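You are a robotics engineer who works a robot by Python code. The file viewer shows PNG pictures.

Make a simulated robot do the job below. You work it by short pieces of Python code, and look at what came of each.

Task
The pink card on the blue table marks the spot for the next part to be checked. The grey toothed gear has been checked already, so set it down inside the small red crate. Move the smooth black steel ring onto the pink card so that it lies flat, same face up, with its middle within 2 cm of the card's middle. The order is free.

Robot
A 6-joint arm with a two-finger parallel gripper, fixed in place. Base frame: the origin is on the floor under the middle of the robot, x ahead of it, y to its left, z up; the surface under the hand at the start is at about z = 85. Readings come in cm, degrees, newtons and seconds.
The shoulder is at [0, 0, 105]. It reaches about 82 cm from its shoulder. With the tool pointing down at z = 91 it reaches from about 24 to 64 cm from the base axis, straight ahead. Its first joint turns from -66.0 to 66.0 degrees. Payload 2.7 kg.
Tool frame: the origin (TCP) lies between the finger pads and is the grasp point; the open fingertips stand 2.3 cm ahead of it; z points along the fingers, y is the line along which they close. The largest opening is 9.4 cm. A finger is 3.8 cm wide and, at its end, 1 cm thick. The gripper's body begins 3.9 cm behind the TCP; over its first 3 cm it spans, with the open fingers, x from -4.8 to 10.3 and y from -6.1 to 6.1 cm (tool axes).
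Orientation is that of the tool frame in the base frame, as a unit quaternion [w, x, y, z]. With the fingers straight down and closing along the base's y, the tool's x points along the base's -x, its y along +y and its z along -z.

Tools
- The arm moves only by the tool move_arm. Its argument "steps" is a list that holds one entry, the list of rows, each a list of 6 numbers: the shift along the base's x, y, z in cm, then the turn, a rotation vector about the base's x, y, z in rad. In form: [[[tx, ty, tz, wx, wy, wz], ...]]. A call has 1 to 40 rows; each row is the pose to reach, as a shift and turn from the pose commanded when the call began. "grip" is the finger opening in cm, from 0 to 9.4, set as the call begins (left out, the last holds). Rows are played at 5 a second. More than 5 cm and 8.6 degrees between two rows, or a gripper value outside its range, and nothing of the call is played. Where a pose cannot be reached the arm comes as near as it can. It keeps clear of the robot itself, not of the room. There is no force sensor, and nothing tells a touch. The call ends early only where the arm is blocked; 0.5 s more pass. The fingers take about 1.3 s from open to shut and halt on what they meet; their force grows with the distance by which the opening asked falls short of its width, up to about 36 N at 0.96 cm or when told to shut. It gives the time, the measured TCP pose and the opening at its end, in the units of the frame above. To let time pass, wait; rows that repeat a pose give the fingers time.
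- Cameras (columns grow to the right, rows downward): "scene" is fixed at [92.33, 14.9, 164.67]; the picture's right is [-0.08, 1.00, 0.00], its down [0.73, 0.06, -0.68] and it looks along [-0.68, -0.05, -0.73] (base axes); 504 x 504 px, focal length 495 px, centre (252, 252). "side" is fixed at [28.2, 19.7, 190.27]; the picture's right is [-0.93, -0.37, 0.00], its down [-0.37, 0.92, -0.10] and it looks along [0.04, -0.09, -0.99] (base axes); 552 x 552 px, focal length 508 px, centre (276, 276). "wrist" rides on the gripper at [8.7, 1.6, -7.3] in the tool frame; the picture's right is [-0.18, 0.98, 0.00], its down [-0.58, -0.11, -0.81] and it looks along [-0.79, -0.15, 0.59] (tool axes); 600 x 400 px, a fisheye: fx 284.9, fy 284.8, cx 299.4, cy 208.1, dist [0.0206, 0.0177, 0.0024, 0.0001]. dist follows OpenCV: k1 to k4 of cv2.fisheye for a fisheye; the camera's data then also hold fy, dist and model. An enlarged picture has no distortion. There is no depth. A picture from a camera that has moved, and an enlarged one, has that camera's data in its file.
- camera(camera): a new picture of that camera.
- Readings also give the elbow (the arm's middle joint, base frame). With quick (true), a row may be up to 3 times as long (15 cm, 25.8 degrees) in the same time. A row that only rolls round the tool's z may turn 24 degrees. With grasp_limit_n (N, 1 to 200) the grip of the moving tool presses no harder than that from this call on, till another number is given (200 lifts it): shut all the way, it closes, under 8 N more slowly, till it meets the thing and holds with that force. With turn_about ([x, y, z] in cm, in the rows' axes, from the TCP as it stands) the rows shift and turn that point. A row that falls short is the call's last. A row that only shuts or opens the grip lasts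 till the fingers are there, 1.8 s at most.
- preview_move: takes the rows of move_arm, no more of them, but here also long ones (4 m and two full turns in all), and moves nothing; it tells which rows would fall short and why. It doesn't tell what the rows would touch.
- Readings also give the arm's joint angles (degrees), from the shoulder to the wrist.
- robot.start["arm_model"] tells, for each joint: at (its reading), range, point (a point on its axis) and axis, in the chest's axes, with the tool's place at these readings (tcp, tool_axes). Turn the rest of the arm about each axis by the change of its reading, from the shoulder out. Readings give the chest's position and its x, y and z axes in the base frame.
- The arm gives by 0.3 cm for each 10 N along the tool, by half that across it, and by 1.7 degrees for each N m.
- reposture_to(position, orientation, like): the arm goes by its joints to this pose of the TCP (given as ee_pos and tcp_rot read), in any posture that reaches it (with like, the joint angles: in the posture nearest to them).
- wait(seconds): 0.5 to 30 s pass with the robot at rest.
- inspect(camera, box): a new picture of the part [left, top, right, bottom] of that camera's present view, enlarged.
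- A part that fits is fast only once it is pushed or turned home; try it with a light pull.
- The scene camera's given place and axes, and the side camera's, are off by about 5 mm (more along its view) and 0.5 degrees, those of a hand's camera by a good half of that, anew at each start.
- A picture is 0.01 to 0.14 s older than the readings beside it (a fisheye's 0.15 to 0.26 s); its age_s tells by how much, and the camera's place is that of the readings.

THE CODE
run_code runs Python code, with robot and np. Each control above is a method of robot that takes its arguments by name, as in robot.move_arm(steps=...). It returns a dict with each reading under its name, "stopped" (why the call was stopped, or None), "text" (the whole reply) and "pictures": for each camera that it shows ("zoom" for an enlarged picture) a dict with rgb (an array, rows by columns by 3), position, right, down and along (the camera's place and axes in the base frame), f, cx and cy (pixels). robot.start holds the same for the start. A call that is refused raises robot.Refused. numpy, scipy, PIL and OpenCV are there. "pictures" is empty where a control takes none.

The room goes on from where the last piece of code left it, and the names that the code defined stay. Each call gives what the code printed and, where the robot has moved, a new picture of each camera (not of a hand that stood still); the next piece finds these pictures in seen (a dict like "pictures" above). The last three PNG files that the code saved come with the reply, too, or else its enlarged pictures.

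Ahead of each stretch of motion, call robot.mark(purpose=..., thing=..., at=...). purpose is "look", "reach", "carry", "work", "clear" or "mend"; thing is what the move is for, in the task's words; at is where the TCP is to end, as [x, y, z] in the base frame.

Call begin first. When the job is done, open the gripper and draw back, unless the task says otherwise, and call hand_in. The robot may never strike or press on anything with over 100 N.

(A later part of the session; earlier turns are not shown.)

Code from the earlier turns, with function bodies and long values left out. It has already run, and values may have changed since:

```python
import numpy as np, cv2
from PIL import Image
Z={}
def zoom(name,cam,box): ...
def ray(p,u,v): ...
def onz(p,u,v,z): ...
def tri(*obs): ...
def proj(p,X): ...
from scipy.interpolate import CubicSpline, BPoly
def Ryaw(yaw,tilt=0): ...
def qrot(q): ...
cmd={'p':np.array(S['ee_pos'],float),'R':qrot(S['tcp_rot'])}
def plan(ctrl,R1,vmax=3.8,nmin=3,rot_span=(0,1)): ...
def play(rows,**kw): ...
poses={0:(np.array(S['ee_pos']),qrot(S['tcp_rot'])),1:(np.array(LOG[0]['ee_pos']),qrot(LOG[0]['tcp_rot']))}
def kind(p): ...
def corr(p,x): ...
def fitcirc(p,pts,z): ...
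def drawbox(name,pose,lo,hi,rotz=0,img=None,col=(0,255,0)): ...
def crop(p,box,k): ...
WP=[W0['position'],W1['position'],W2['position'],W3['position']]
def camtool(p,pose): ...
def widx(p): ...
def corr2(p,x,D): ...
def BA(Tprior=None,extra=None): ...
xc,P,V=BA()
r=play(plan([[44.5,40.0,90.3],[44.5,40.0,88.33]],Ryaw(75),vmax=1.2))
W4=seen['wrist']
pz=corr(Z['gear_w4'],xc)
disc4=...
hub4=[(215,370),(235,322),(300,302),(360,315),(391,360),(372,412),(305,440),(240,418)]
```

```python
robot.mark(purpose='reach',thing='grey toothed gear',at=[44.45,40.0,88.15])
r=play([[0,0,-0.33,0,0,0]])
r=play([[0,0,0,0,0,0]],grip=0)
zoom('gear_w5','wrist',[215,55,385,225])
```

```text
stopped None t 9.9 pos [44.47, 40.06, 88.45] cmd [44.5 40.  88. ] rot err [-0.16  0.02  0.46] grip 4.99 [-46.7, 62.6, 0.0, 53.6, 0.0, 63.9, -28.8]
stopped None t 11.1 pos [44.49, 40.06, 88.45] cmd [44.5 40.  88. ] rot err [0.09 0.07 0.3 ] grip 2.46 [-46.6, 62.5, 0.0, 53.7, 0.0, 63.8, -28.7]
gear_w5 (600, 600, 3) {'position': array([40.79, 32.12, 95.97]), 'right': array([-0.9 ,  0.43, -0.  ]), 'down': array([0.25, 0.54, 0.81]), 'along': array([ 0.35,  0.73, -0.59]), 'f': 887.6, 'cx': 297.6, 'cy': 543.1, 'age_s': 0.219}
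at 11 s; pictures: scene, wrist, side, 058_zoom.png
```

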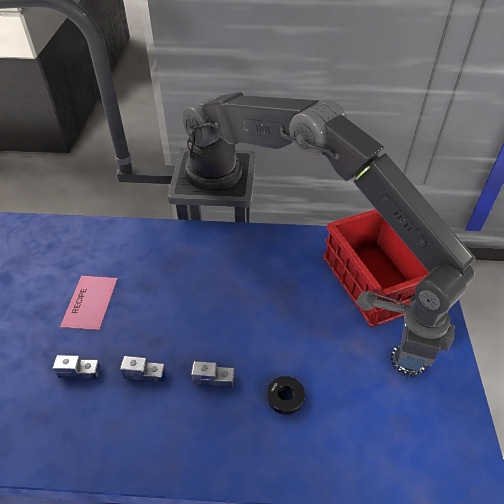

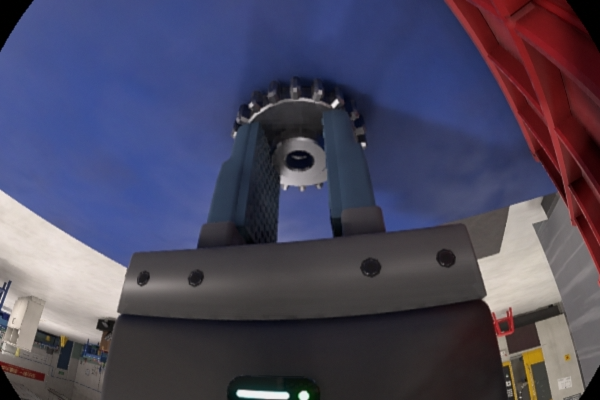

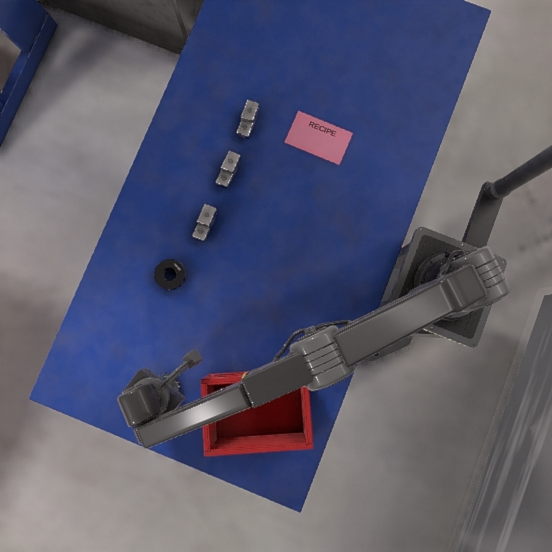

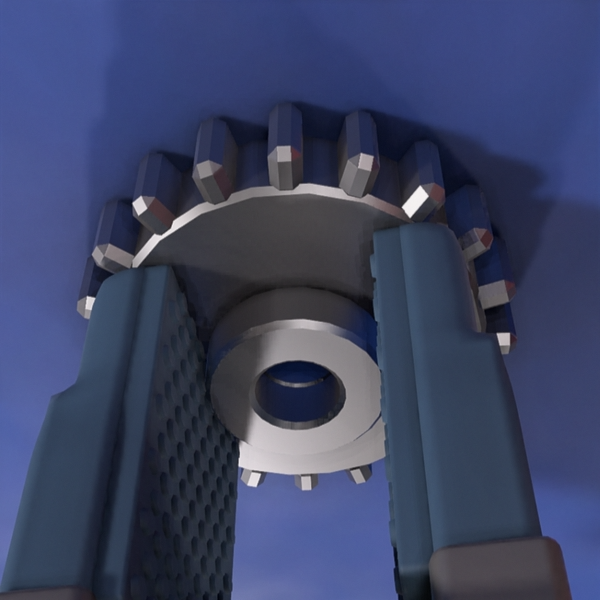

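```python
xc,P,V=BA(Tprior=(84.95,0.05))
K=np.array([P['k%d'%i] for i in(1,2,3,4)]);kc=K.mean(0)
ax=(K[3]-K[0]+K[2]-K[1])/2;ay=(K[1]-K[0]+K[2]-K[3])/2
kyaw=np.degrees(np.arctan2(ax[1],ax[0]));print(kc,np.linalg.norm(ax),np.linalg.norm(ay),kyaw,np.degrees(np.arctan2(ay[1],ay[0]))-90)
ex=np.array([np.cos(np.radians(kyaw)),np.sin(np.radians(kyaw)),0]);ey=np.array([-ex[1],ex[0],0])
tgt=kc+2.6*ex;print(tgt)
rows=plan([[44.5,40,101],[44.5,40,106],[tgt[0]+2,tgt[1]+.5,105],[tgt[0],tgt[1],100.5]],Ryaw(kyaw),vmax=3.0,rot_span=(0.33,1))
print(np.array(rows)+np.r_[cmd['p'],0,0,0]);print(robot.preview_move(steps=[rows])['text'])
```

```text
cost 32.21933412136807 322
[[ 0.11  0.41  0.57 -0.06  0.39  0.54]
 [ 0.02 -0.01 -0.38 -0.17 -0.15 -0.23]
 [ 0.02  0.07  0.08 -0.03 -0.18 -0.07]
 [ 0.01  0.01 -0.07 -0.06 -0.1   0.12]
 [-0.   -0.07  0.12 -0.2  -0.06  0.  ]
 [ 0.07 -0.02  0.06 -0.   -0.01 -0.04]
 [-0.13  0.07  0.01 -0.09  0.15 -0.05]
 [ 0.    0.    0.   -0.   -0.    0.  ]] [-0.13  0.03 -0.05]
{'Rx': (52.81, 0.09), 'Ry': (18.13, 0.08), 'Gx': (50.38, 0.09), 'Gy': (37.29, 0.08), 'Rt': (86.47, 0.07), 'T': (84.92, 0.06), 'Rr': (3.17, 0.02), 'Gd': (86.08, 0.09), 'Gr': (2.67, 0.02), 'Gh': (86.87, 0.09), 'Hr': (1.28, 0.02), 'Nx': (44.4, 0.11), 'Ny': (39.99, 0.09)}
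hub [50.38 37.28 86.92] [0.1  0.09 0.11]
k1 [20.5  27.03 94.82] [0.13 0.11 0.1 ]
k2 [15.14 37.56 94.79] [0.14 0.15 0.11]
k3 [31.11 45.13 94.82] [0.11 0.11 0.1 ]
k4 [36.16 34.67 94.81] [0.1  0.08 0.1 ]
f2 [15.21 37.58 85.34] [0.15 0.13 0.19]
tc [10.   52.41 84.68] [0.18 0.16 0.21]
card 12.733760275154497 7.630739456852037 [ 34.93 -21.03  85.03]
[25.73 36.1  94.81] 17.54936617774486 11.712777238124445 25.693153266061778 26.40197369625008
[28.07 37.23 94.81]
[[ 44.5   40.    88.33   0.     0.     0.  ]
 [ 44.5   40.    89.28   0.     0.     0.  ]
 [ 44.49  40.    90.75   0.     0.     0.  ]
 [ 44.45  39.99  92.66   0.     0.     0.  ]
 [ 44.31  39.97  94.91   0.     0.     0.  ]
 [ 43.94  39.91  97.4    0.    -0.    -0.01]
 [ 43.07  39.77  99.93   0.    -0.    -0.06]
 [ 41.38  39.5  102.09   0.    -0.    -0.14]
 [ 38.96  39.11 103.37   0.    -0.    -0.24]
 [ 36.34  38.68 103.8    0.    -0.    -0.35]
 [ 33.87  38.27 103.65   0.    -0.    -0.47]
 [ 31.71  37.91 103.13   0.    -0.    -0.59]
 [ 29.99  37.6  102.37   0.    -0.    -0.7 ]
 [ 28.82  37.38 101.52   0.    -0.    -0.78]
 [ 28.23  37.26 100.79   0.    -0.    -0.84]
 [ 28.07  37.23 100.5    0.    -0.    -0.86]]
every row is in reach
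at 11 s; pictures: scene, wrist, side
```

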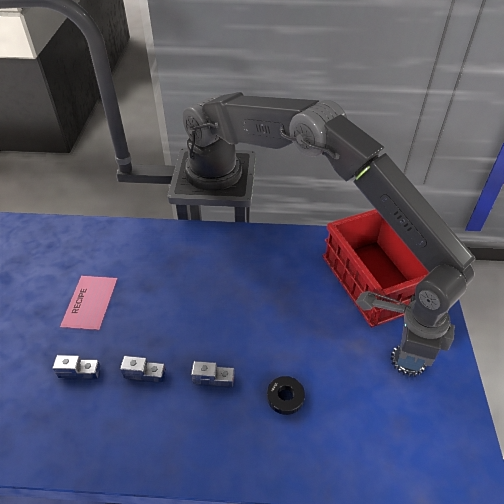

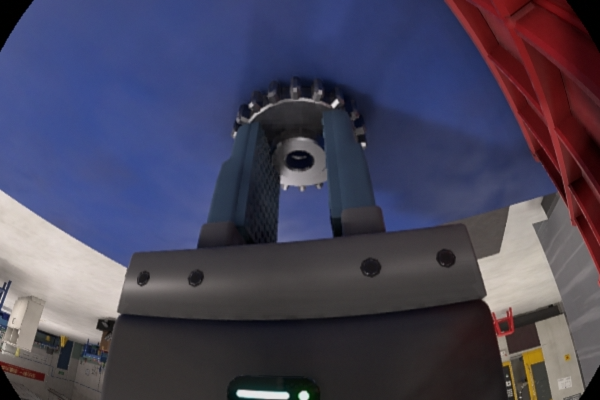

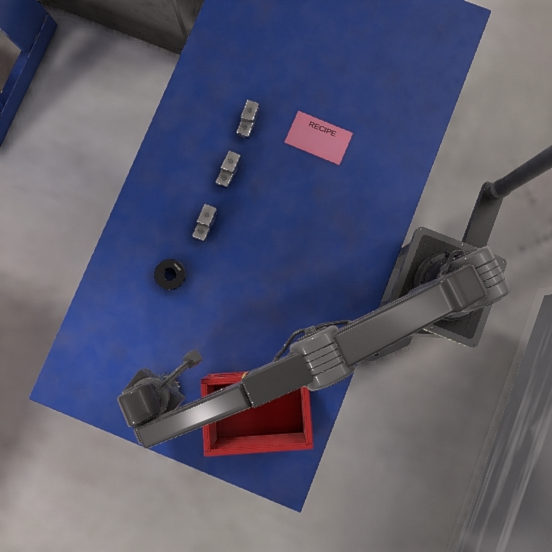

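```python
rows=plan([[44.5,40,100],[44.5,40,105],[tgt[0]+1,tgt[1]+.3,105],[tgt[0],tgt[1],99.5]],Ryaw(25.9),vmax=2.8,rot_span=(0.3,0.97))
robot.mark(purpose='carry',thing='grey toothed gear',at=[float(tgt[0]),float(tgt[1]),99.5])
r=play(rows)
poses[5]=(np.array(r['ee_pos']),qrot(r['tcp_rot']))
zoom('cr_sc5','scene',[315,185,455,325]);zoom('cr_si5','side',[188,343,328,483]);zoom('cr_w5','wrist',[150,0,450,300])
```

```text
stopped None t 14.6 pos [28.15, 37.23, 99.53] cmd [28.07 37.23 99.5 ] rot err [-0.03  0.11  0.23] grip 2.46 [-58.9, 29.0, 0.0, 93.7, 0.0, 57.4, 32.8]
cr_sc5 (504, 504, 3) {'position': array([ 92.33,  14.9 , 164.67]), 'right': array([-0.08,  1.  ,  0.  ]), 'down': array([ 0.73,  0.06, -0.68]), 'along': array([-0.68, -0.05, -0.73]), 'f': 1782.1, 'cx': -226.8, 'cy': 241.2, 'age_s': 0.096}
cr_si5 (552, 552, 3) {'position': array([ 28.2 ,  19.7 , 190.27]), 'right': array([-0.93, -0.37,  0.  ]), 'down': array([-0.37,  0.92, -0.1 ]), 'along': array([ 0.04, -0.09, -0.99]), 'f': 2001.4, 'cx': 347.0, 'cy': -264.2, 'age_s': 0.072}
cr_w5 (600, 600, 3) {'position': array([ 19.61,  34.84, 106.77]), 'right': array([-0.27,  0.96, -0.  ]), 'down': array([0.57, 0.16, 0.81]), 'along': array([ 0.78,  0.21, -0.59]), 'f': 427.3, 'cx': 298.4, 'cy': 429.9, 'age_s': 0.206}
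at 15 s; pictures: scene, wrist, side, 063_zoom.png, 064_zoom.png, 065_zoom.png
```

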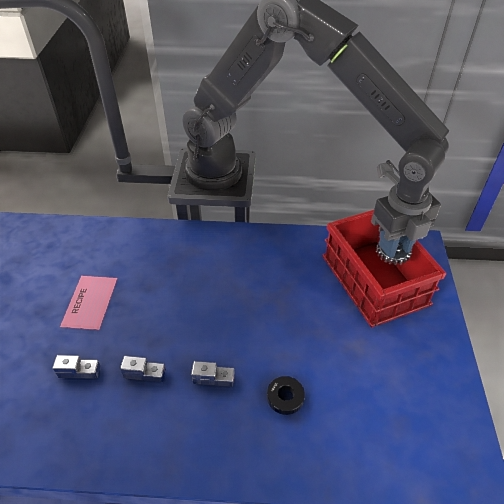

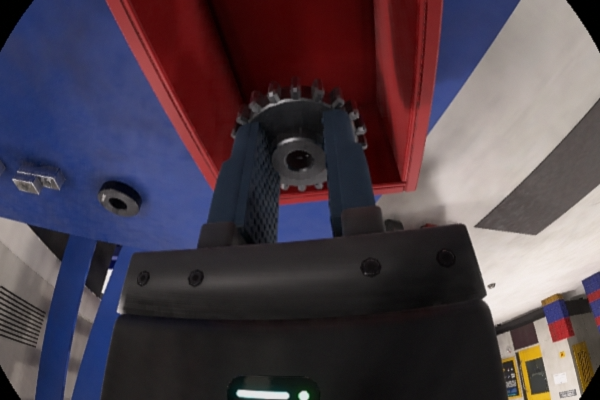

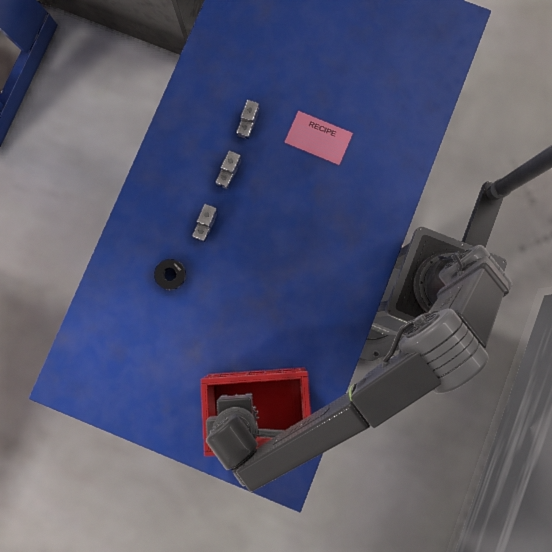

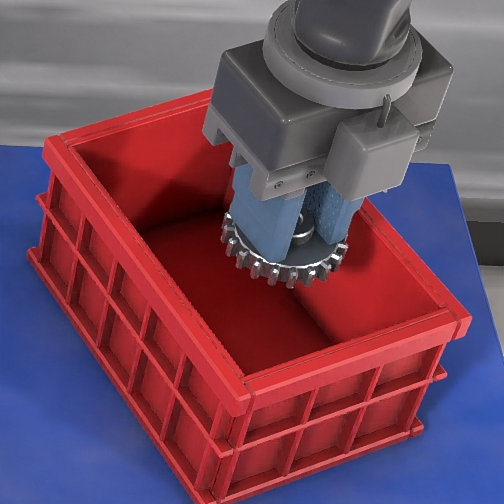

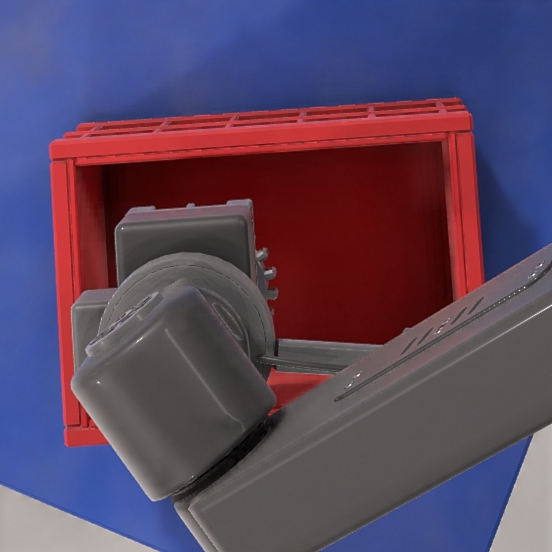

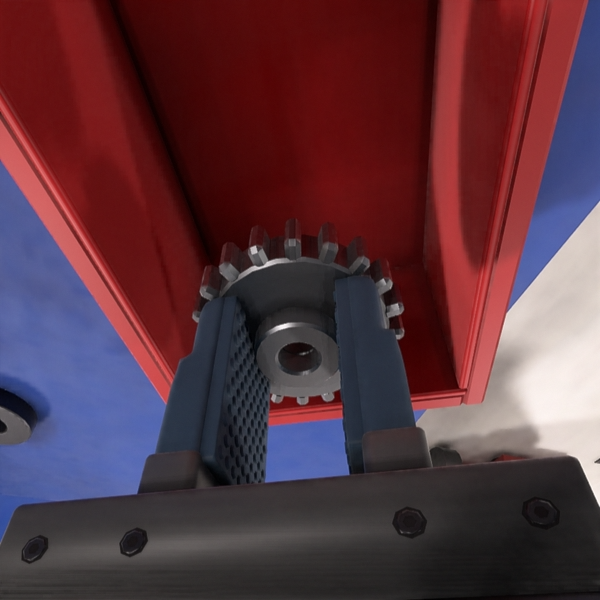

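```python
W5=seen['wrist'];WP.append(W5['position'])
pz=corr(Z['cr_w5'],xc);tp=poses[5][0]
def loc(X): return np.array([(X-tp)@ex,(X-tp)@ey,X[2]])
im=np.ascontiguousarray((np.clip(Z['cr_w5']['rgb']*1.5,0,255)).astype(np.uint8))
for z,col in[(94.85,(0,255,0)),(85.4,(255,255,0))]:
    for a,b in[(0,3),(3,2),(2,1)]:
        for t in np.linspace(0,1,25):
            X=K[a]*(1-t)+K[b]*t;X[2]=z;u=proj(pz,X)
            if (X-pz['position'])@pz['along']>1 and abs(u).max()<2000:cv2.circle(im,tuple(map(int,np.round(u))),1,col,-1)
Image.fromarray(im).resize((1200,1200),Image.LANCZOS).save('ov.png')
for uv in[(458,388),(532,30),(495,210),(0,100),(80,230),(160,360),(415,393)]:print(uv,loc(onz(pz,*uv,94.85)))
for z in(85,85.4,85.8):print(z,loc(onz(pz,424,262,z)),loc(onz(pz,438,20,z)),loc(onz(pz,120,20,z)),loc(onz(pz,205,250,z)))
```

```text
(458, 388) [ 5.58  5.62 94.85]
(532, 30) [-5.58  5.84 94.85]
(495, 210) [-1.84  5.77 94.85]
(0, 100) [-6.5  -5.9  94.85]
(80, 230) [-3.35 -5.89 94.85]
(160, 360) [ 1.92 -5.87 94.85]
(415, 393) [ 5.59  3.88 94.85]
85 [ 6.1   5.89 85.  ] [-3.99  5.88 85.  ] [-6.11 -5.81 85.  ] [ 3.25 -5.94 85.  ]
85.4 [ 5.83  5.81 85.4 ] [-4.07  5.8  85.4 ] [-6.16 -5.67 85.4 ] [ 3.03 -5.8  85.4 ]
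85.8 [ 5.56  5.73 85.8 ] [-4.16  5.72 85.8 ] [-6.2  -5.54 85.8 ] [ 2.81 -5.66 85.8 ]
at 15 s; pictures: ov.png
```

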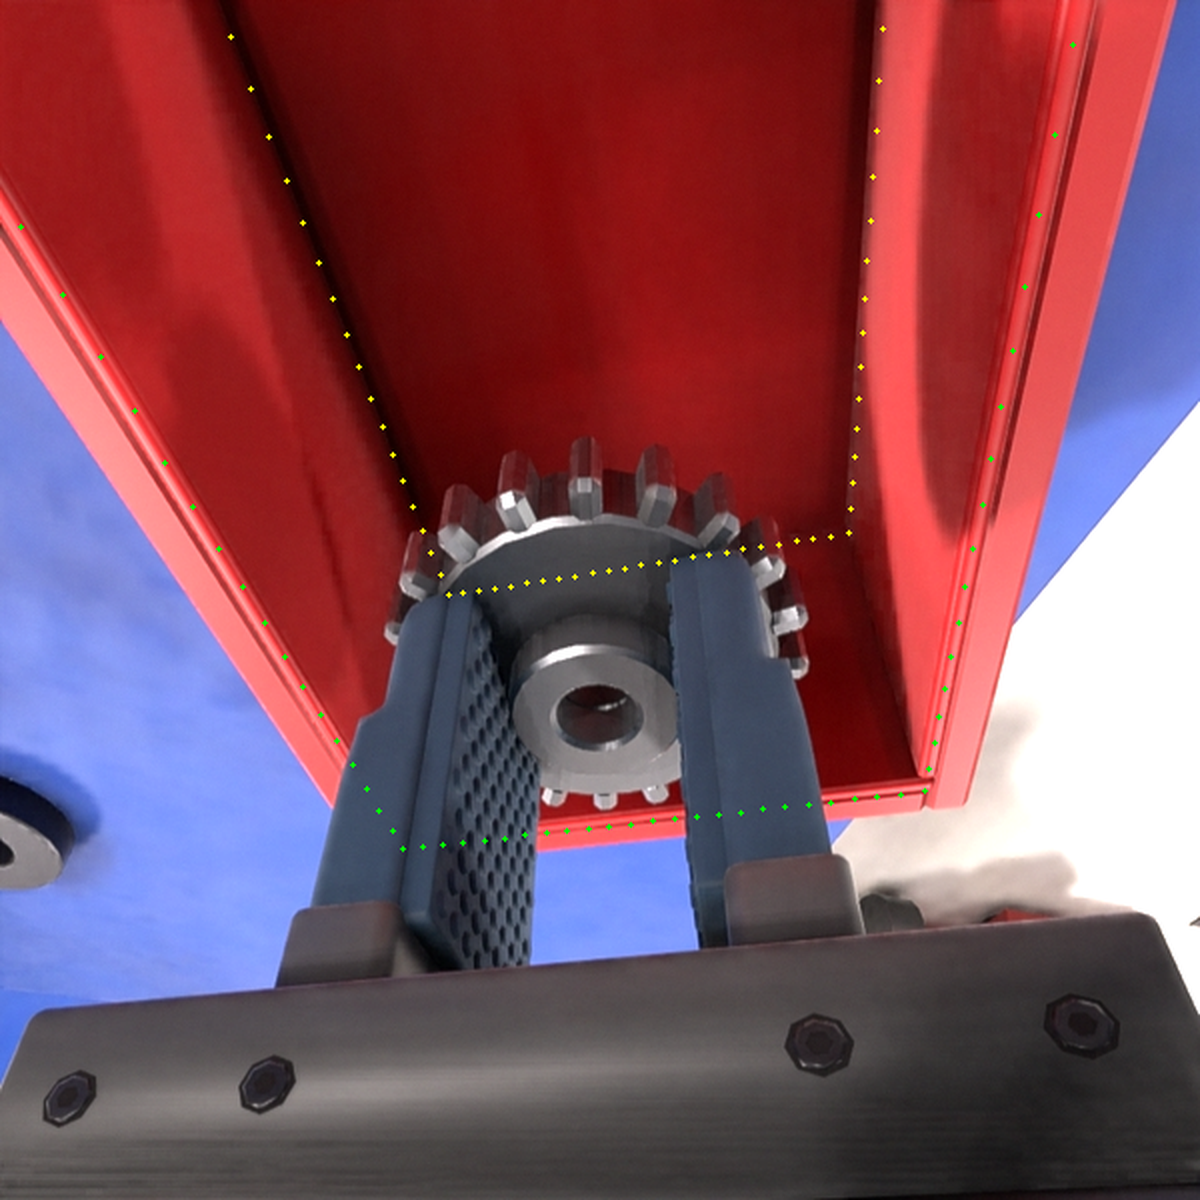

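```python
t2=tgt-0.3*ex-0.04*ey
robot.mark(purpose='carry',thing='grey toothed gear',at=[float(t2[0]),float(t2[1]),88.85])
rows=plan([[t2[0],t2[1],97],[t2[0],t2[1],94],[t2[0],t2[1],88.8]],Ryaw(25.9),vmax=1.6)
r=play(rows)
poses[6]=(np.array(r['ee_pos']),qrot(r['tcp_rot']))
zoom('cr_sc6','scene',[315,195,455,335]);zoom('cr_w6','wrist',[200,30,400,230])
```

```text
stopped None t 17.1 pos [27.72, 36.98, 88.9] cmd [27.82 37.06 88.8 ] rot err [-0.03  0.11  0.34] grip 2.46 [-59.2, 39.3, 0.0, 98.3, 0.1, 42.4, 32.9]
cr_sc6 (504, 504, 3) {'position': array([ 92.33,  14.9 , 164.67]), 'right': array([-0.08,  1.  ,  0.  ]), 'down': array([ 0.73,  0.06, -0.68]), 'along': array([-0.68, -0.05, -0.73]), 'f': 1782.1, 'cx': -226.8, 'cy': 205.2, 'age_s': 0.087}
cr_w6 (600, 600, 3) {'position': array([19.38, 34.69, 96.44]), 'right': array([-0.27,  0.96, -0.  ]), 'down': array([0.57, 0.16, 0.81]), 'along': array([ 0.78,  0.22, -0.59]), 'f': 718.2, 'cx': 297.9, 'cy': 538.5, 'age_s': 0.196}
at 17 s; pictures: scene, wrist, side, 068_zoom.png, 069_zoom.png
```

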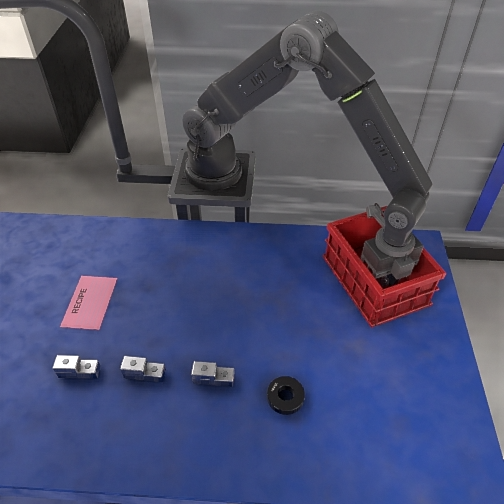

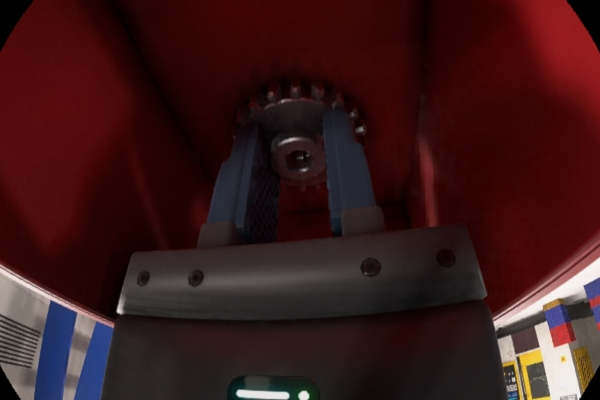

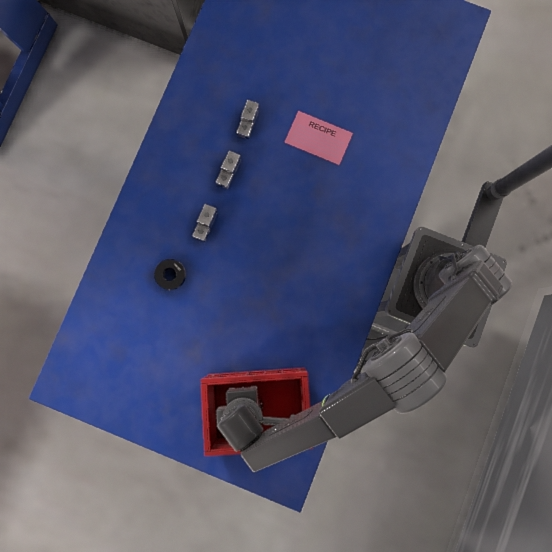

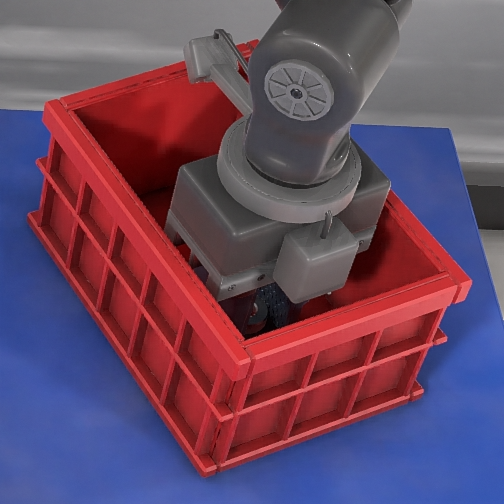

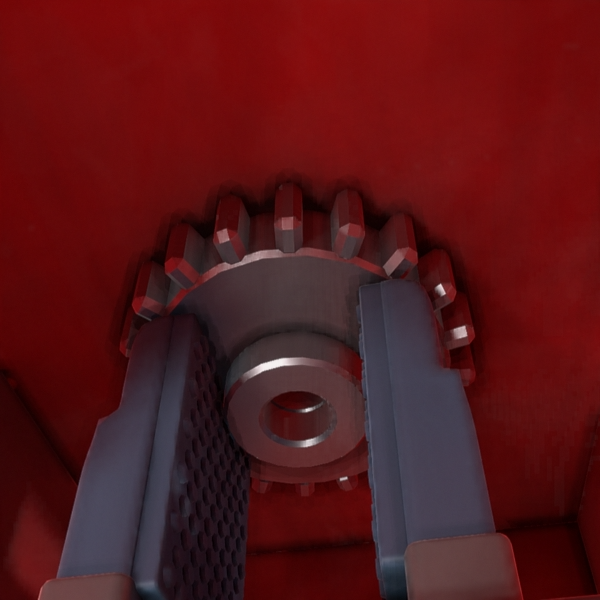

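```python
W6=seen['wrist'];WP.append(W6['position']);tp=poses[6][0]
p6=corr(Z['cr_w6'],xc);w6=corr(W6,xc)
print(tri((p6,577,515),(corr(Z['cr_w5'],xc),424,262)))
for z in(85.1,85.4,85.7):print(z,loc(onz(p6,577,515,z)),loc(onz(p6,599,420,z)),loc(onz(p6,2,373,z)),loc(onz(p6,76,481,z)),loc(onz(w6,112,15,z)),loc(onz(w6,430,15,z)))
```

```text
(array([30.71, 44.79, 85.78]), array([0.03, 0.03]))
85.1 [ 7.01  5.98 85.1 ] [ 3.63  6.01 85.1 ] [ 0.15 -6.13 85.1 ] [ 3.56 -6.06 85.1 ] [-7.66 -6.4  85.1 ] [-4.91  6.08 85.1 ]
85.4 [ 6.6   5.86 85.4 ] [ 3.31  5.89 85.4 ] [-0.07 -5.93 85.4 ] [ 3.25 -5.86 85.4 ] [-7.68 -6.19 85.4 ] [-5.    5.96 85.4 ]
85.7 [ 6.19  5.75 85.7 ] [ 2.99  5.77 85.7 ] [-0.3  -5.73 85.7 ] [ 2.93 -5.66 85.7 ] [-7.7  -5.98 85.7 ] [-5.09  5.84 85.7 ]
at 17 s; pictures: none, as the robot has not moved
```

```python
robot.mark(purpose='clear',thing='grey toothed gear',at=[float(t2[0]),float(t2[1]),100.0])
r=play([[0,0,0,0,0,0]],grip=5.5)
# straight rise, then one arc to the ring
p0=cmd['p'].copy();ring=np.array([52.8,18.13,93.5])
up=[p0+[0,0,h] for h in np.linspace(0,9.5,60)]
B=BPoly(np.array([up[-1],up[-1]+[0,0,7],[ring[0]-3,ring[1]+2,108],[ring[0],ring[1],100],ring])[:,None,:],[0,1])(np.linspace(0,1,400))
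X=np.vstack([up[:-1],B]);s=np.r_[0,np.cumsum(np.linalg.norm(np.diff(X,axis=0),axis=1))];L=s[-1]
n=int(np.ceil(1.5*L/3.9));rv=(Ryaw(20)*cmd['R'].inv()).as_rotvec();rows=[]
for i in range(1,n+1):
    u=i/n;e=3*u*u-2*u**3;p=np.array([np.interp(e*L,s,X[:,k]) for k in range(3)])
    w=np.clip((e*L-16)/(L-20),0,1);rows.append(list(map(float,np.r_[p-p0,rv*w])))
print(np.array(rows)+np.r_[p0,0,0,0]);pv=robot.preview_move(steps=[rows])['text'];print(pv)
```

```text
stopped None t 18.1 pos [27.72, 36.99, 88.91] cmd [27.82 37.06 88.8 ] rot err [-0.03  0.11  0.34] grip 5.49 [-59.2, 39.3, 0.0, 98.4, 0.0, 42.4, 33.0]
[[ 27.82  37.06  89.19   0.     0.     0.  ]
 [ 27.82  37.06  90.3    0.     0.     0.  ]
 [ 27.82  37.06  92.06   0.     0.     0.  ]
 [ 27.82  37.06  94.36   0.     0.     0.  ]
 [ 27.82  37.06  97.14   0.     0.     0.  ]
 [ 28.4   36.61 100.11   0.     0.     0.  ]
 [ 30.63  34.9  102.07   0.     0.     0.  ]
 [ 33.38  32.79 103.26   0.     0.    -0.01]
 [ 36.35  30.52 103.94   0.     0.    -0.02]
 [ 39.39  28.2  104.21   0.     0.    -0.04]
 [ 42.41  25.9  104.05   0.     0.    -0.05]
 [ 45.29  23.72 103.45   0.     0.    -0.06]
 [ 47.91  21.74 102.37   0.     0.    -0.08]
 [ 50.09  20.12 100.78   0.     0.    -0.09]
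 [ 51.62  18.98  98.78   0.     0.    -0.1 ]
 [ 52.43  18.39  96.71   0.     0.    -0.1 ]
 [ 52.73  18.18  95.     0.     0.    -0.1 ]
 [ 52.8   18.13  93.89   0.     0.    -0.1 ]
 [ 52.8   18.13  93.5    0.     0.    -0.1 ]]
every row is in reach
at 18 s; pictures: scene, wrist, side
```

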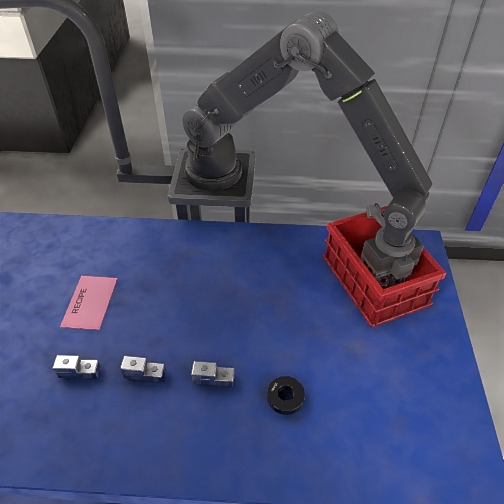

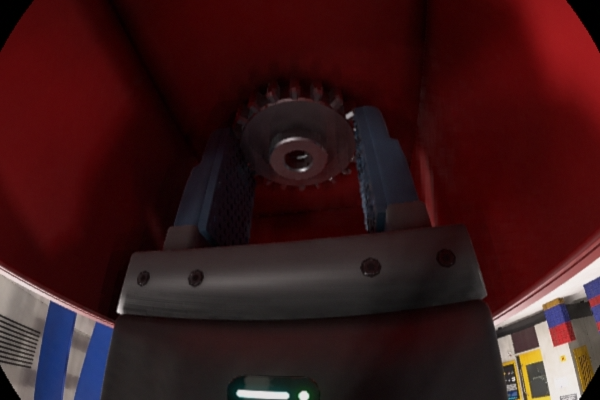

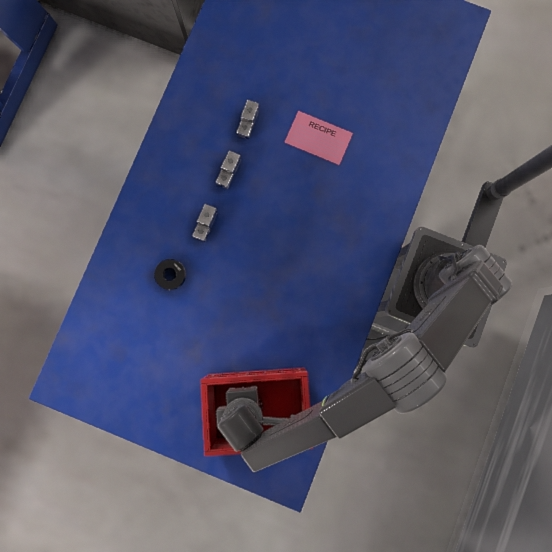

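```python
robot.mark(purpose='reach',thing='smooth black steel ring',at=[52.8,18.13,93.5])
r=play(rows)
poses[7]=(np.array(r['ee_pos']),qrot(r['tcp_rot']))
zoom('ring_w7','wrist',[225,25,385,185]);zoom('cr_si7','side',[188,343,328,483])
```

```text
stopped None t 22.2 pos [52.86, 18.03, 93.58] cmd [52.8  18.13 93.5 ] rot err [-0.25  0.07  0.39] grip 5.49 [-24.0, 49.6, 0.0, 69.1, -0.2, 61.5, 3.7]
ring_w7 (600, 600, 3) {'position': array([ 44.13,  16.6 , 101.02]), 'right': array([-0.17,  0.99, -0.  ]), 'down': array([0.58, 0.1 , 0.8 ]), 'along': array([ 0.79,  0.13, -0.59]), 'f': 881.2, 'cx': 278.2, 'cy': 671.4, 'age_s': 0.211}
cr_si7 (552, 552, 3) {'position': array([ 28.2 ,  19.7 , 190.27]), 'right': array([-0.93, -0.37,  0.  ]), 'down': array([-0.37,  0.92, -0.1 ]), 'along': array([ 0.04, -0.09, -0.99]), 'f': 2001.4, 'cx': 347.0, 'cy': -264.2, 'age_s': 0.077}
at 22 s; pictures: scene, wrist, side, 075_zoom.png, 076_zoom.png
```

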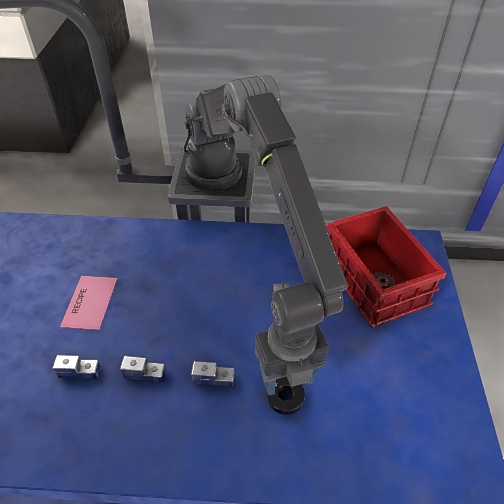

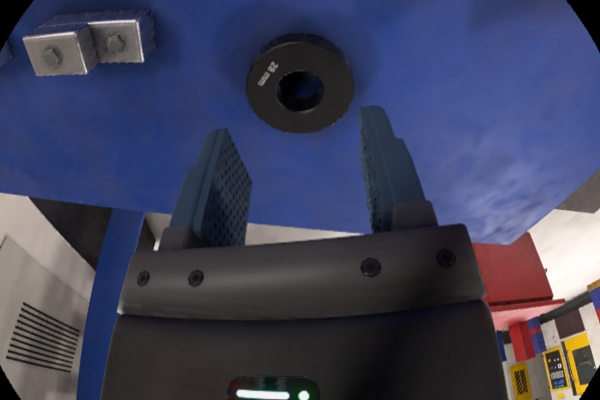

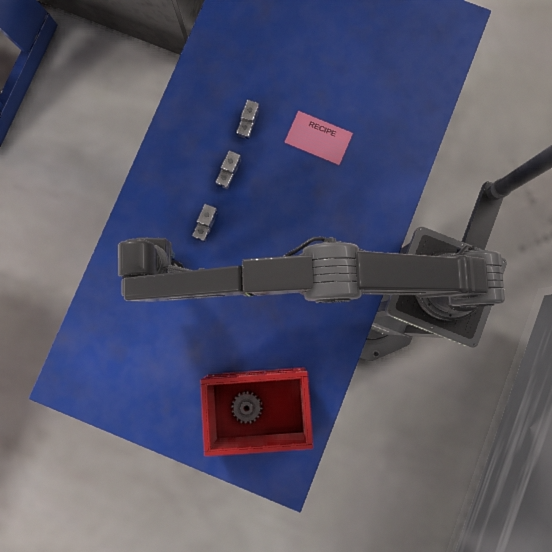

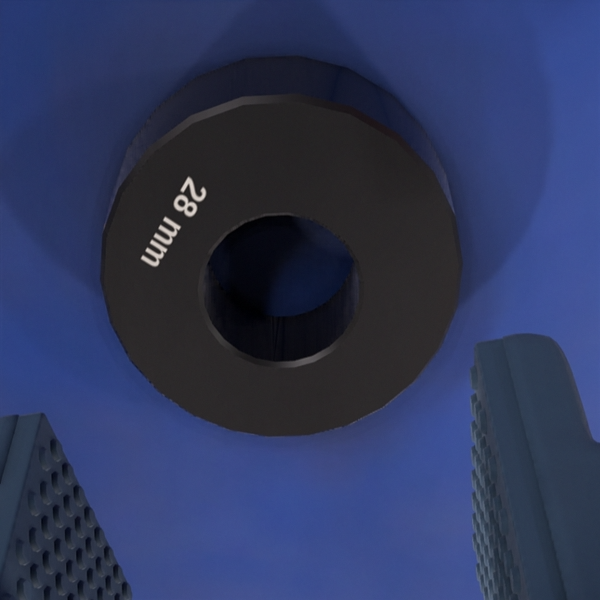

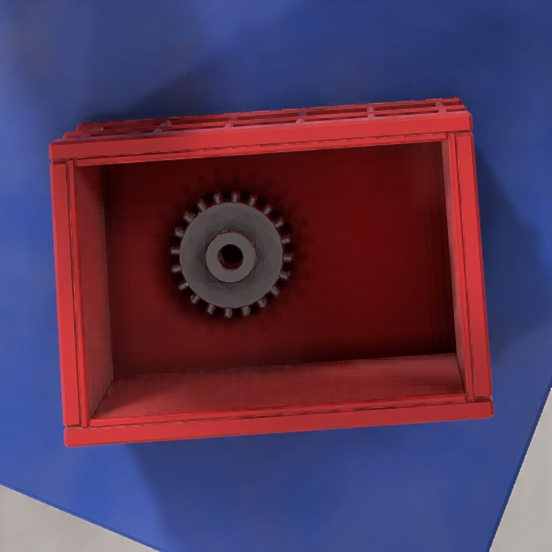

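```python
W7=seen['wrist'];WP.append(W7['position'])
c,e=fitcirc(corr(Z['ring_w7'],xc),[(101,280),(118,190),(165,133),(245,96),(330,101),(415,160),(458,235),(460,290),(415,380),(350,424),(280,436),(200,418),(130,360)],86.5)
print(c,e)
assert np.hypot(c[0]-52.8,c[1]-18.13)<0.5
g=(c[:2]+[52.8,18.13])/2
robot.mark(purpose='reach',thing='smooth black steel ring',at=[float(g[0]),float(g[1]),87.5])
r=play(plan([[g[0],g[1]+.05,91],[g[0],g[1]+.05,87.5]],Ryaw(20),vmax=1.1),grip=9.0)
poses[8]=(np.array(r['ee_pos']),qrot(r['tcp_rot']))
```

```text
[52.65 18.    3.12] 0.07127164237686445
stopped None t 24.4 pos [52.67, 18.06, 87.6] cmd [52.72 18.11 87.5 ] rot err [-0.23 -0.04  0.39] grip 8.99 [-24.1, 55.0, 0.0, 70.5, -0.2, 54.7, 3.8]
at 24 s; pictures: scene, wrist, side
```

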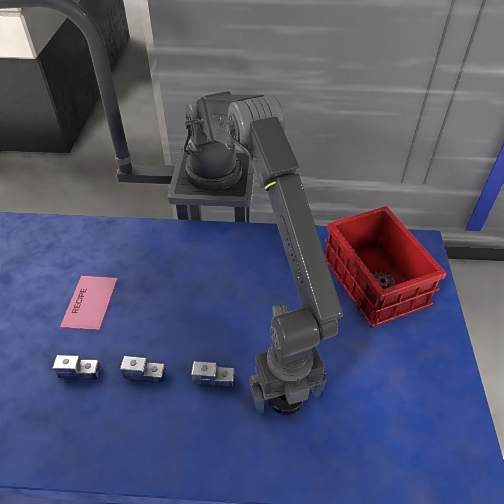

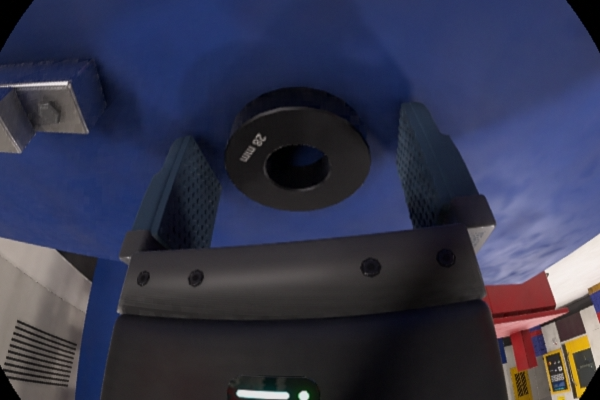

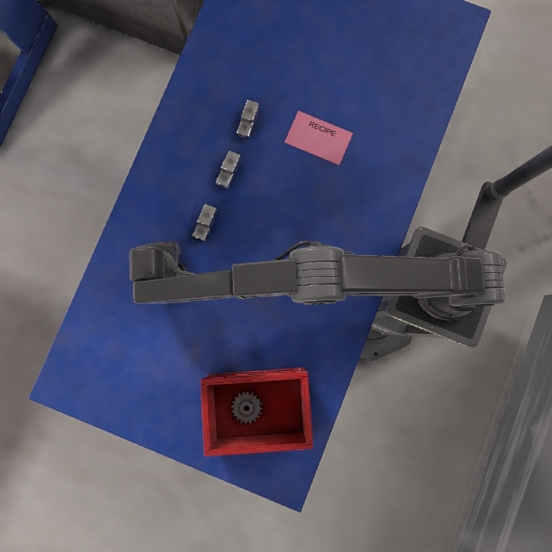

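```python
r=play([[0,0,0,0,0,0]],grip=0)
zoom('ring_w8','wrist',[205,60,395,250])
card=sum(P['c%d'%i] for i in(1,2,3,4))/4;print(card)
rows=plan([[cmd['p'][0],cmd['p'][1],100],[50,14,100],[card[0],card[1],101],[card[0],card[1],92.5]],Ryaw(-10),vmax=3.8,rot_span=(0.15,0.95))
print(np.array(rows)+np.r_[cmd['p'],0,0,0]);print(robot.preview_move(steps=[rows])['text'])
```

```text
stopped None t 25.8 pos [52.66, 18.05, 87.56] cmd [52.72 18.11 87.5 ] rot err [-0.23 -0.04  0.39] grip 6.36 [-24.1, 55.0, 0.0, 70.5, -0.2, 54.7, 3.9]
ring_w8 (600, 600, 3) {'position': array([44.05, 16.63, 94.97]), 'right': array([-0.17,  0.99, -0.  ]), 'down': array([0.58, 0.1 , 0.81]), 'along': array([ 0.79,  0.14, -0.59]), 'f': 792.8, 'cx': 297.7, 'cy': 472.8, 'age_s': 0.197}
[ 34.93 -21.03  85.03]
[[ 52.72  18.11  87.84   0.     0.     0.  ]
 [ 52.71  18.09  88.83   0.     0.     0.  ]
 [ 52.65  17.99  90.38   0.     0.     0.  ]
 [ 52.45  17.63  92.39  -0.    -0.    -0.  ]
 [ 51.93  16.63  94.61  -0.    -0.    -0.02]
 [ 50.97  14.69  96.47  -0.    -0.    -0.04]
 [ 49.71  12.06  97.71  -0.    -0.    -0.07]
 [ 48.3    9.05  98.46  -0.    -0.    -0.11]
 [ 46.82   5.83  98.89  -0.    -0.    -0.15]
 [ 45.3    2.48  99.08  -0.    -0.    -0.19]
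 [ 43.78  -0.91  99.08  -0.    -0.    -0.24]
 [ 42.28  -4.26  98.93  -0.    -0.    -0.28]
 [ 40.83  -7.52  98.63  -0.    -0.    -0.33]
 [ 39.47 -10.61  98.19  -0.    -0.    -0.37]
 [ 38.21 -13.47  97.61  -0.    -0.    -0.41]
 [ 37.1  -16.01  96.87  -0.    -0.    -0.45]
 [ 36.17 -18.15  95.98  -0.    -0.    -0.48]
 [ 35.47 -19.77  94.92  -0.    -0.    -0.5 ]
 [ 35.07 -20.71  93.76  -0.    -0.    -0.52]
 [ 34.94 -21.01  92.84  -0.    -0.    -0.52]
 [ 34.93 -21.03  92.5   -0.    -0.    -0.52]]
every row is in reach
at 26 s; pictures: scene, wrist, side, 081_zoom.png
```

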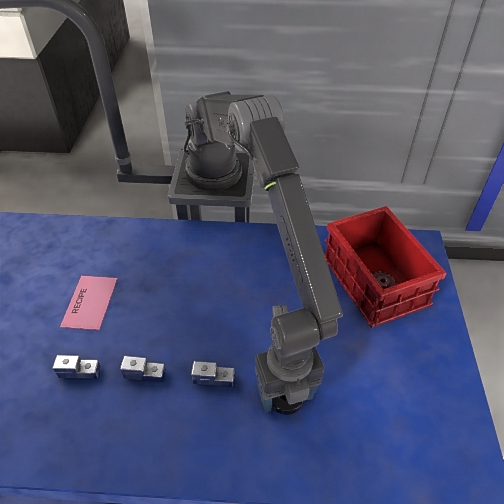

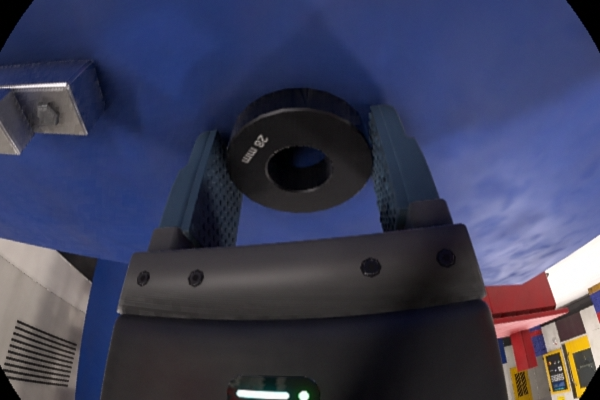

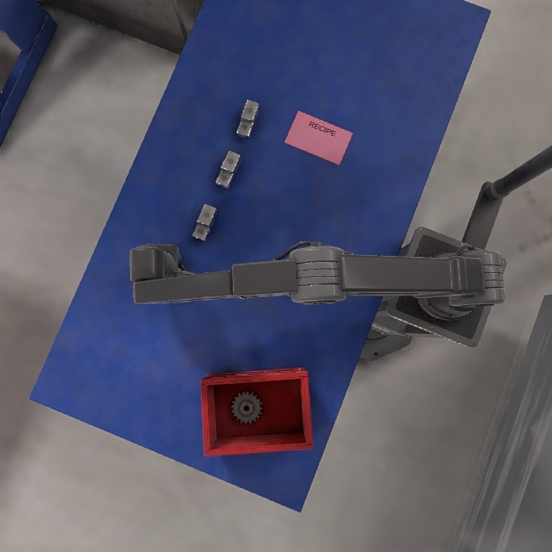

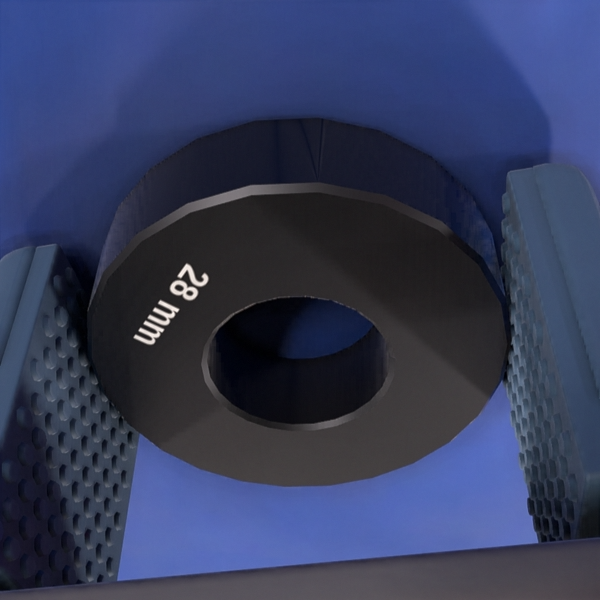

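```python
robot.mark(purpose='carry',thing='smooth black steel ring',at=[float(card[0]),float(card[1]),92.5])
r=play(rows)
poses[9]=(np.array(r['ee_pos']),qrot(r['tcp_rot']))
zoom('ring_w9','wrist',[205,60,395,250]);zoom('card_sc9','scene',[35,245,140,350])
```

```text
stopped None t 30.5 pos [34.73, -21.24, 92.51] cmd [ 34.93 -21.03  92.5 ] rot err [-0.1   0.12  0.13] grip 6.36 [24.4, 27.7, 0.0, 111.4, -0.1, 41.0, -14.5]
ring_w9 (600, 600, 3) {'position': array([ 26.62, -17.96,  99.82]), 'right': array([ 0.35,  0.94, -0.  ]), 'down': array([ 0.56, -0.21,  0.81]), 'along': array([ 0.75, -0.28, -0.59]), 'f': 792.8, 'cx': 297.7, 'cy': 472.8, 'age_s': 0.197}
card_sc9 (504, 504, 3) {'position': array([ 92.33,  14.9 , 164.67]), 'right': array([-0.08,  1.  ,  0.  ]), 'down': array([ 0.73,  0.06, -0.68]), 'along': array([-0.68, -0.05, -0.73]), 'f': 2376.2, 'cx': 1041.6, 'cy': 33.6, 'age_s': 0.087}
at 30 s; pictures: scene, wrist, side, 085_zoom.png, 086_zoom.png
```

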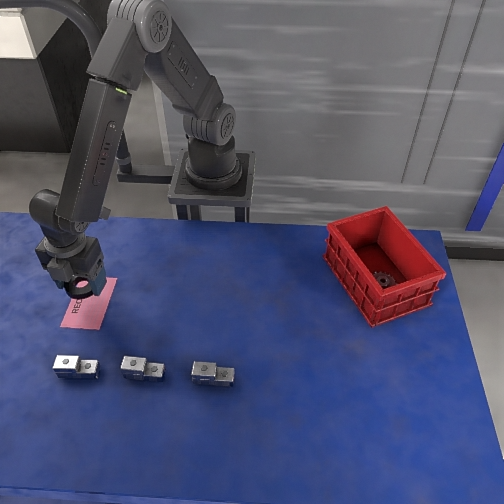

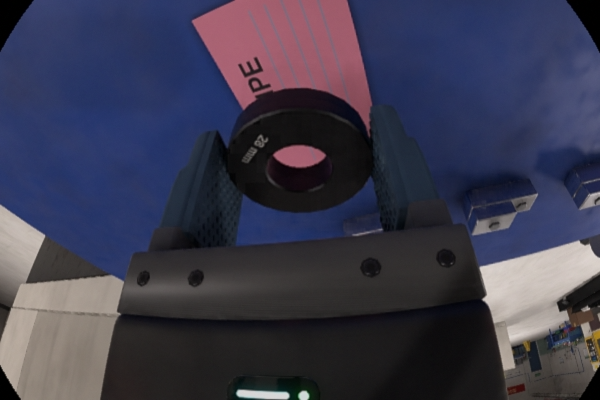

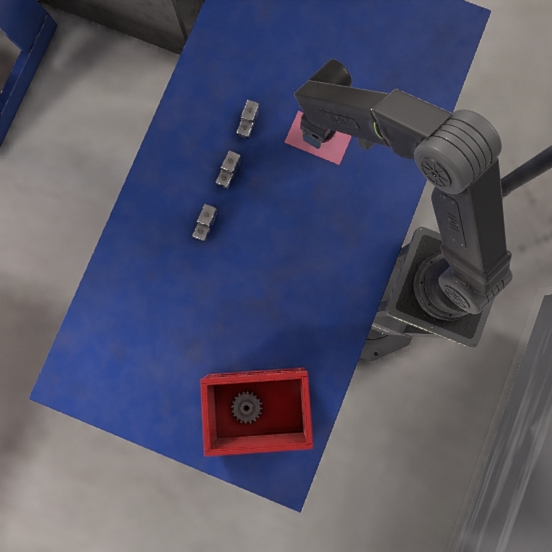

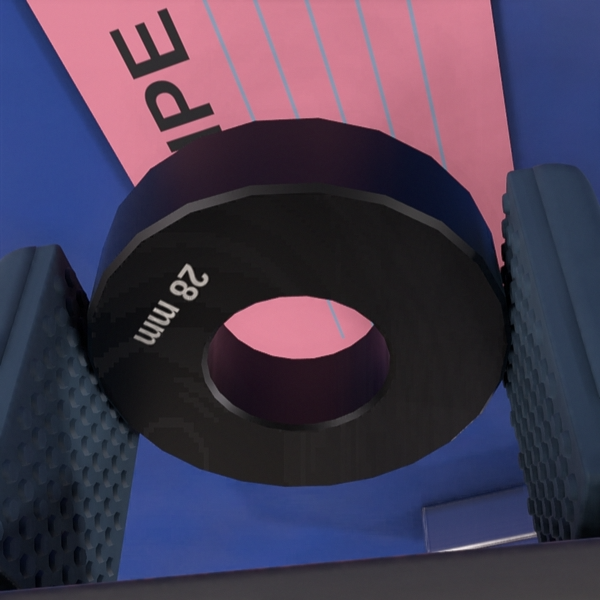

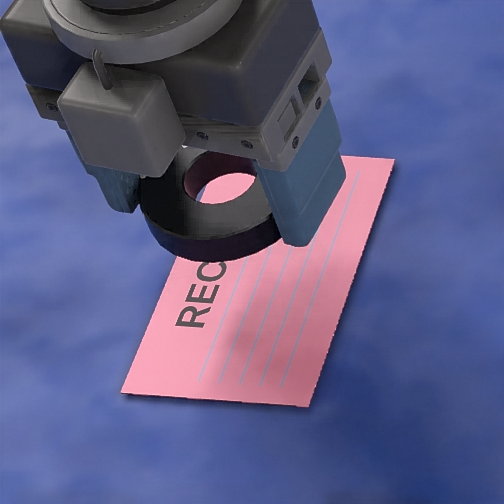

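```python
W9=seen['wrist'];WP.append(W9['position']);p9=corr(Z['ring_w9'],xc)
print(onz(corr(W9,xc),193,21,85.05),P['c2'],onz(p9,494,5,85.05),onz(p9,513,160,85.05),onz(p9,30,5,85.05),onz(p9,130,183,85.05))
c,e=fitcirc(p9,[(88,320),(105,262),(160,217),(240,187),(315,183),(385,195),(445,224),(495,285),(507,350),(475,420),(400,468),(310,486),(215,473),(140,433)],92.51-87.56+86.5)
print('ring',c,e)
d=card[:2]-c[:2];print(d)
assert np.linalg.norm(d)<0.8
q=cmd['p'][:2]+d
robot.mark(purpose='carry',thing='smooth black steel ring',at=[float(q[0]),float(q[1]),87.55])
r=play(plan([[q[0],q[1],90.5],[q[0],q[1],87.53]],Ryaw(-10),vmax=1.1))
zoom('ring_w10','wrist',[205,60,395,250]);zoom('card_sc10','scene',[35,245,140,350])
```

```text
[ 28.53 -24.51  85.05] [ 28.48 -24.71  85.03] [ 33.82 -17.03  85.05] [ 36.94 -17.16  85.05] [ 30.98 -24.62  85.05] [ 34.67 -24.78  85.05]
ring [ 34.83 -21.05   3.12] 0.05557541010490041
[0.1  0.02]
stopped None t 32.1 pos [34.97, -20.93, 87.76] cmd [ 35.03 -21.01  87.53] rot err [-0.1   0.12  0.24] grip 6.36 [24.0, 34.0, 0.0, 112.0, -0.4, 34.1, -13.9]
ring_w10 (600, 600, 3) {'position': array([ 26.8 , -17.74,  95.1 ]), 'right': array([ 0.35,  0.94, -0.  ]), 'down': array([ 0.56, -0.2 ,  0.81]), 'along': array([ 0.75, -0.28, -0.59]), 'f': 792.8, 'cx': 297.7, 'cy': 472.8, 'age_s': 0.207}
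card_sc10 (504, 504, 3) {'position': array([ 92.33,  14.9 , 164.67]), 'right': array([-0.08,  1.  ,  0.  ]), 'down': array([ 0.73,  0.06, -0.68]), 'along': array([-0.68, -0.05, -0.73]), 'f': 2376.2, 'cx': 1041.6, 'cy': 33.6, 'age_s': 0.098}
at 32 s; pictures: scene, wrist, side, 089_zoom.png, 090_zoom.png
```

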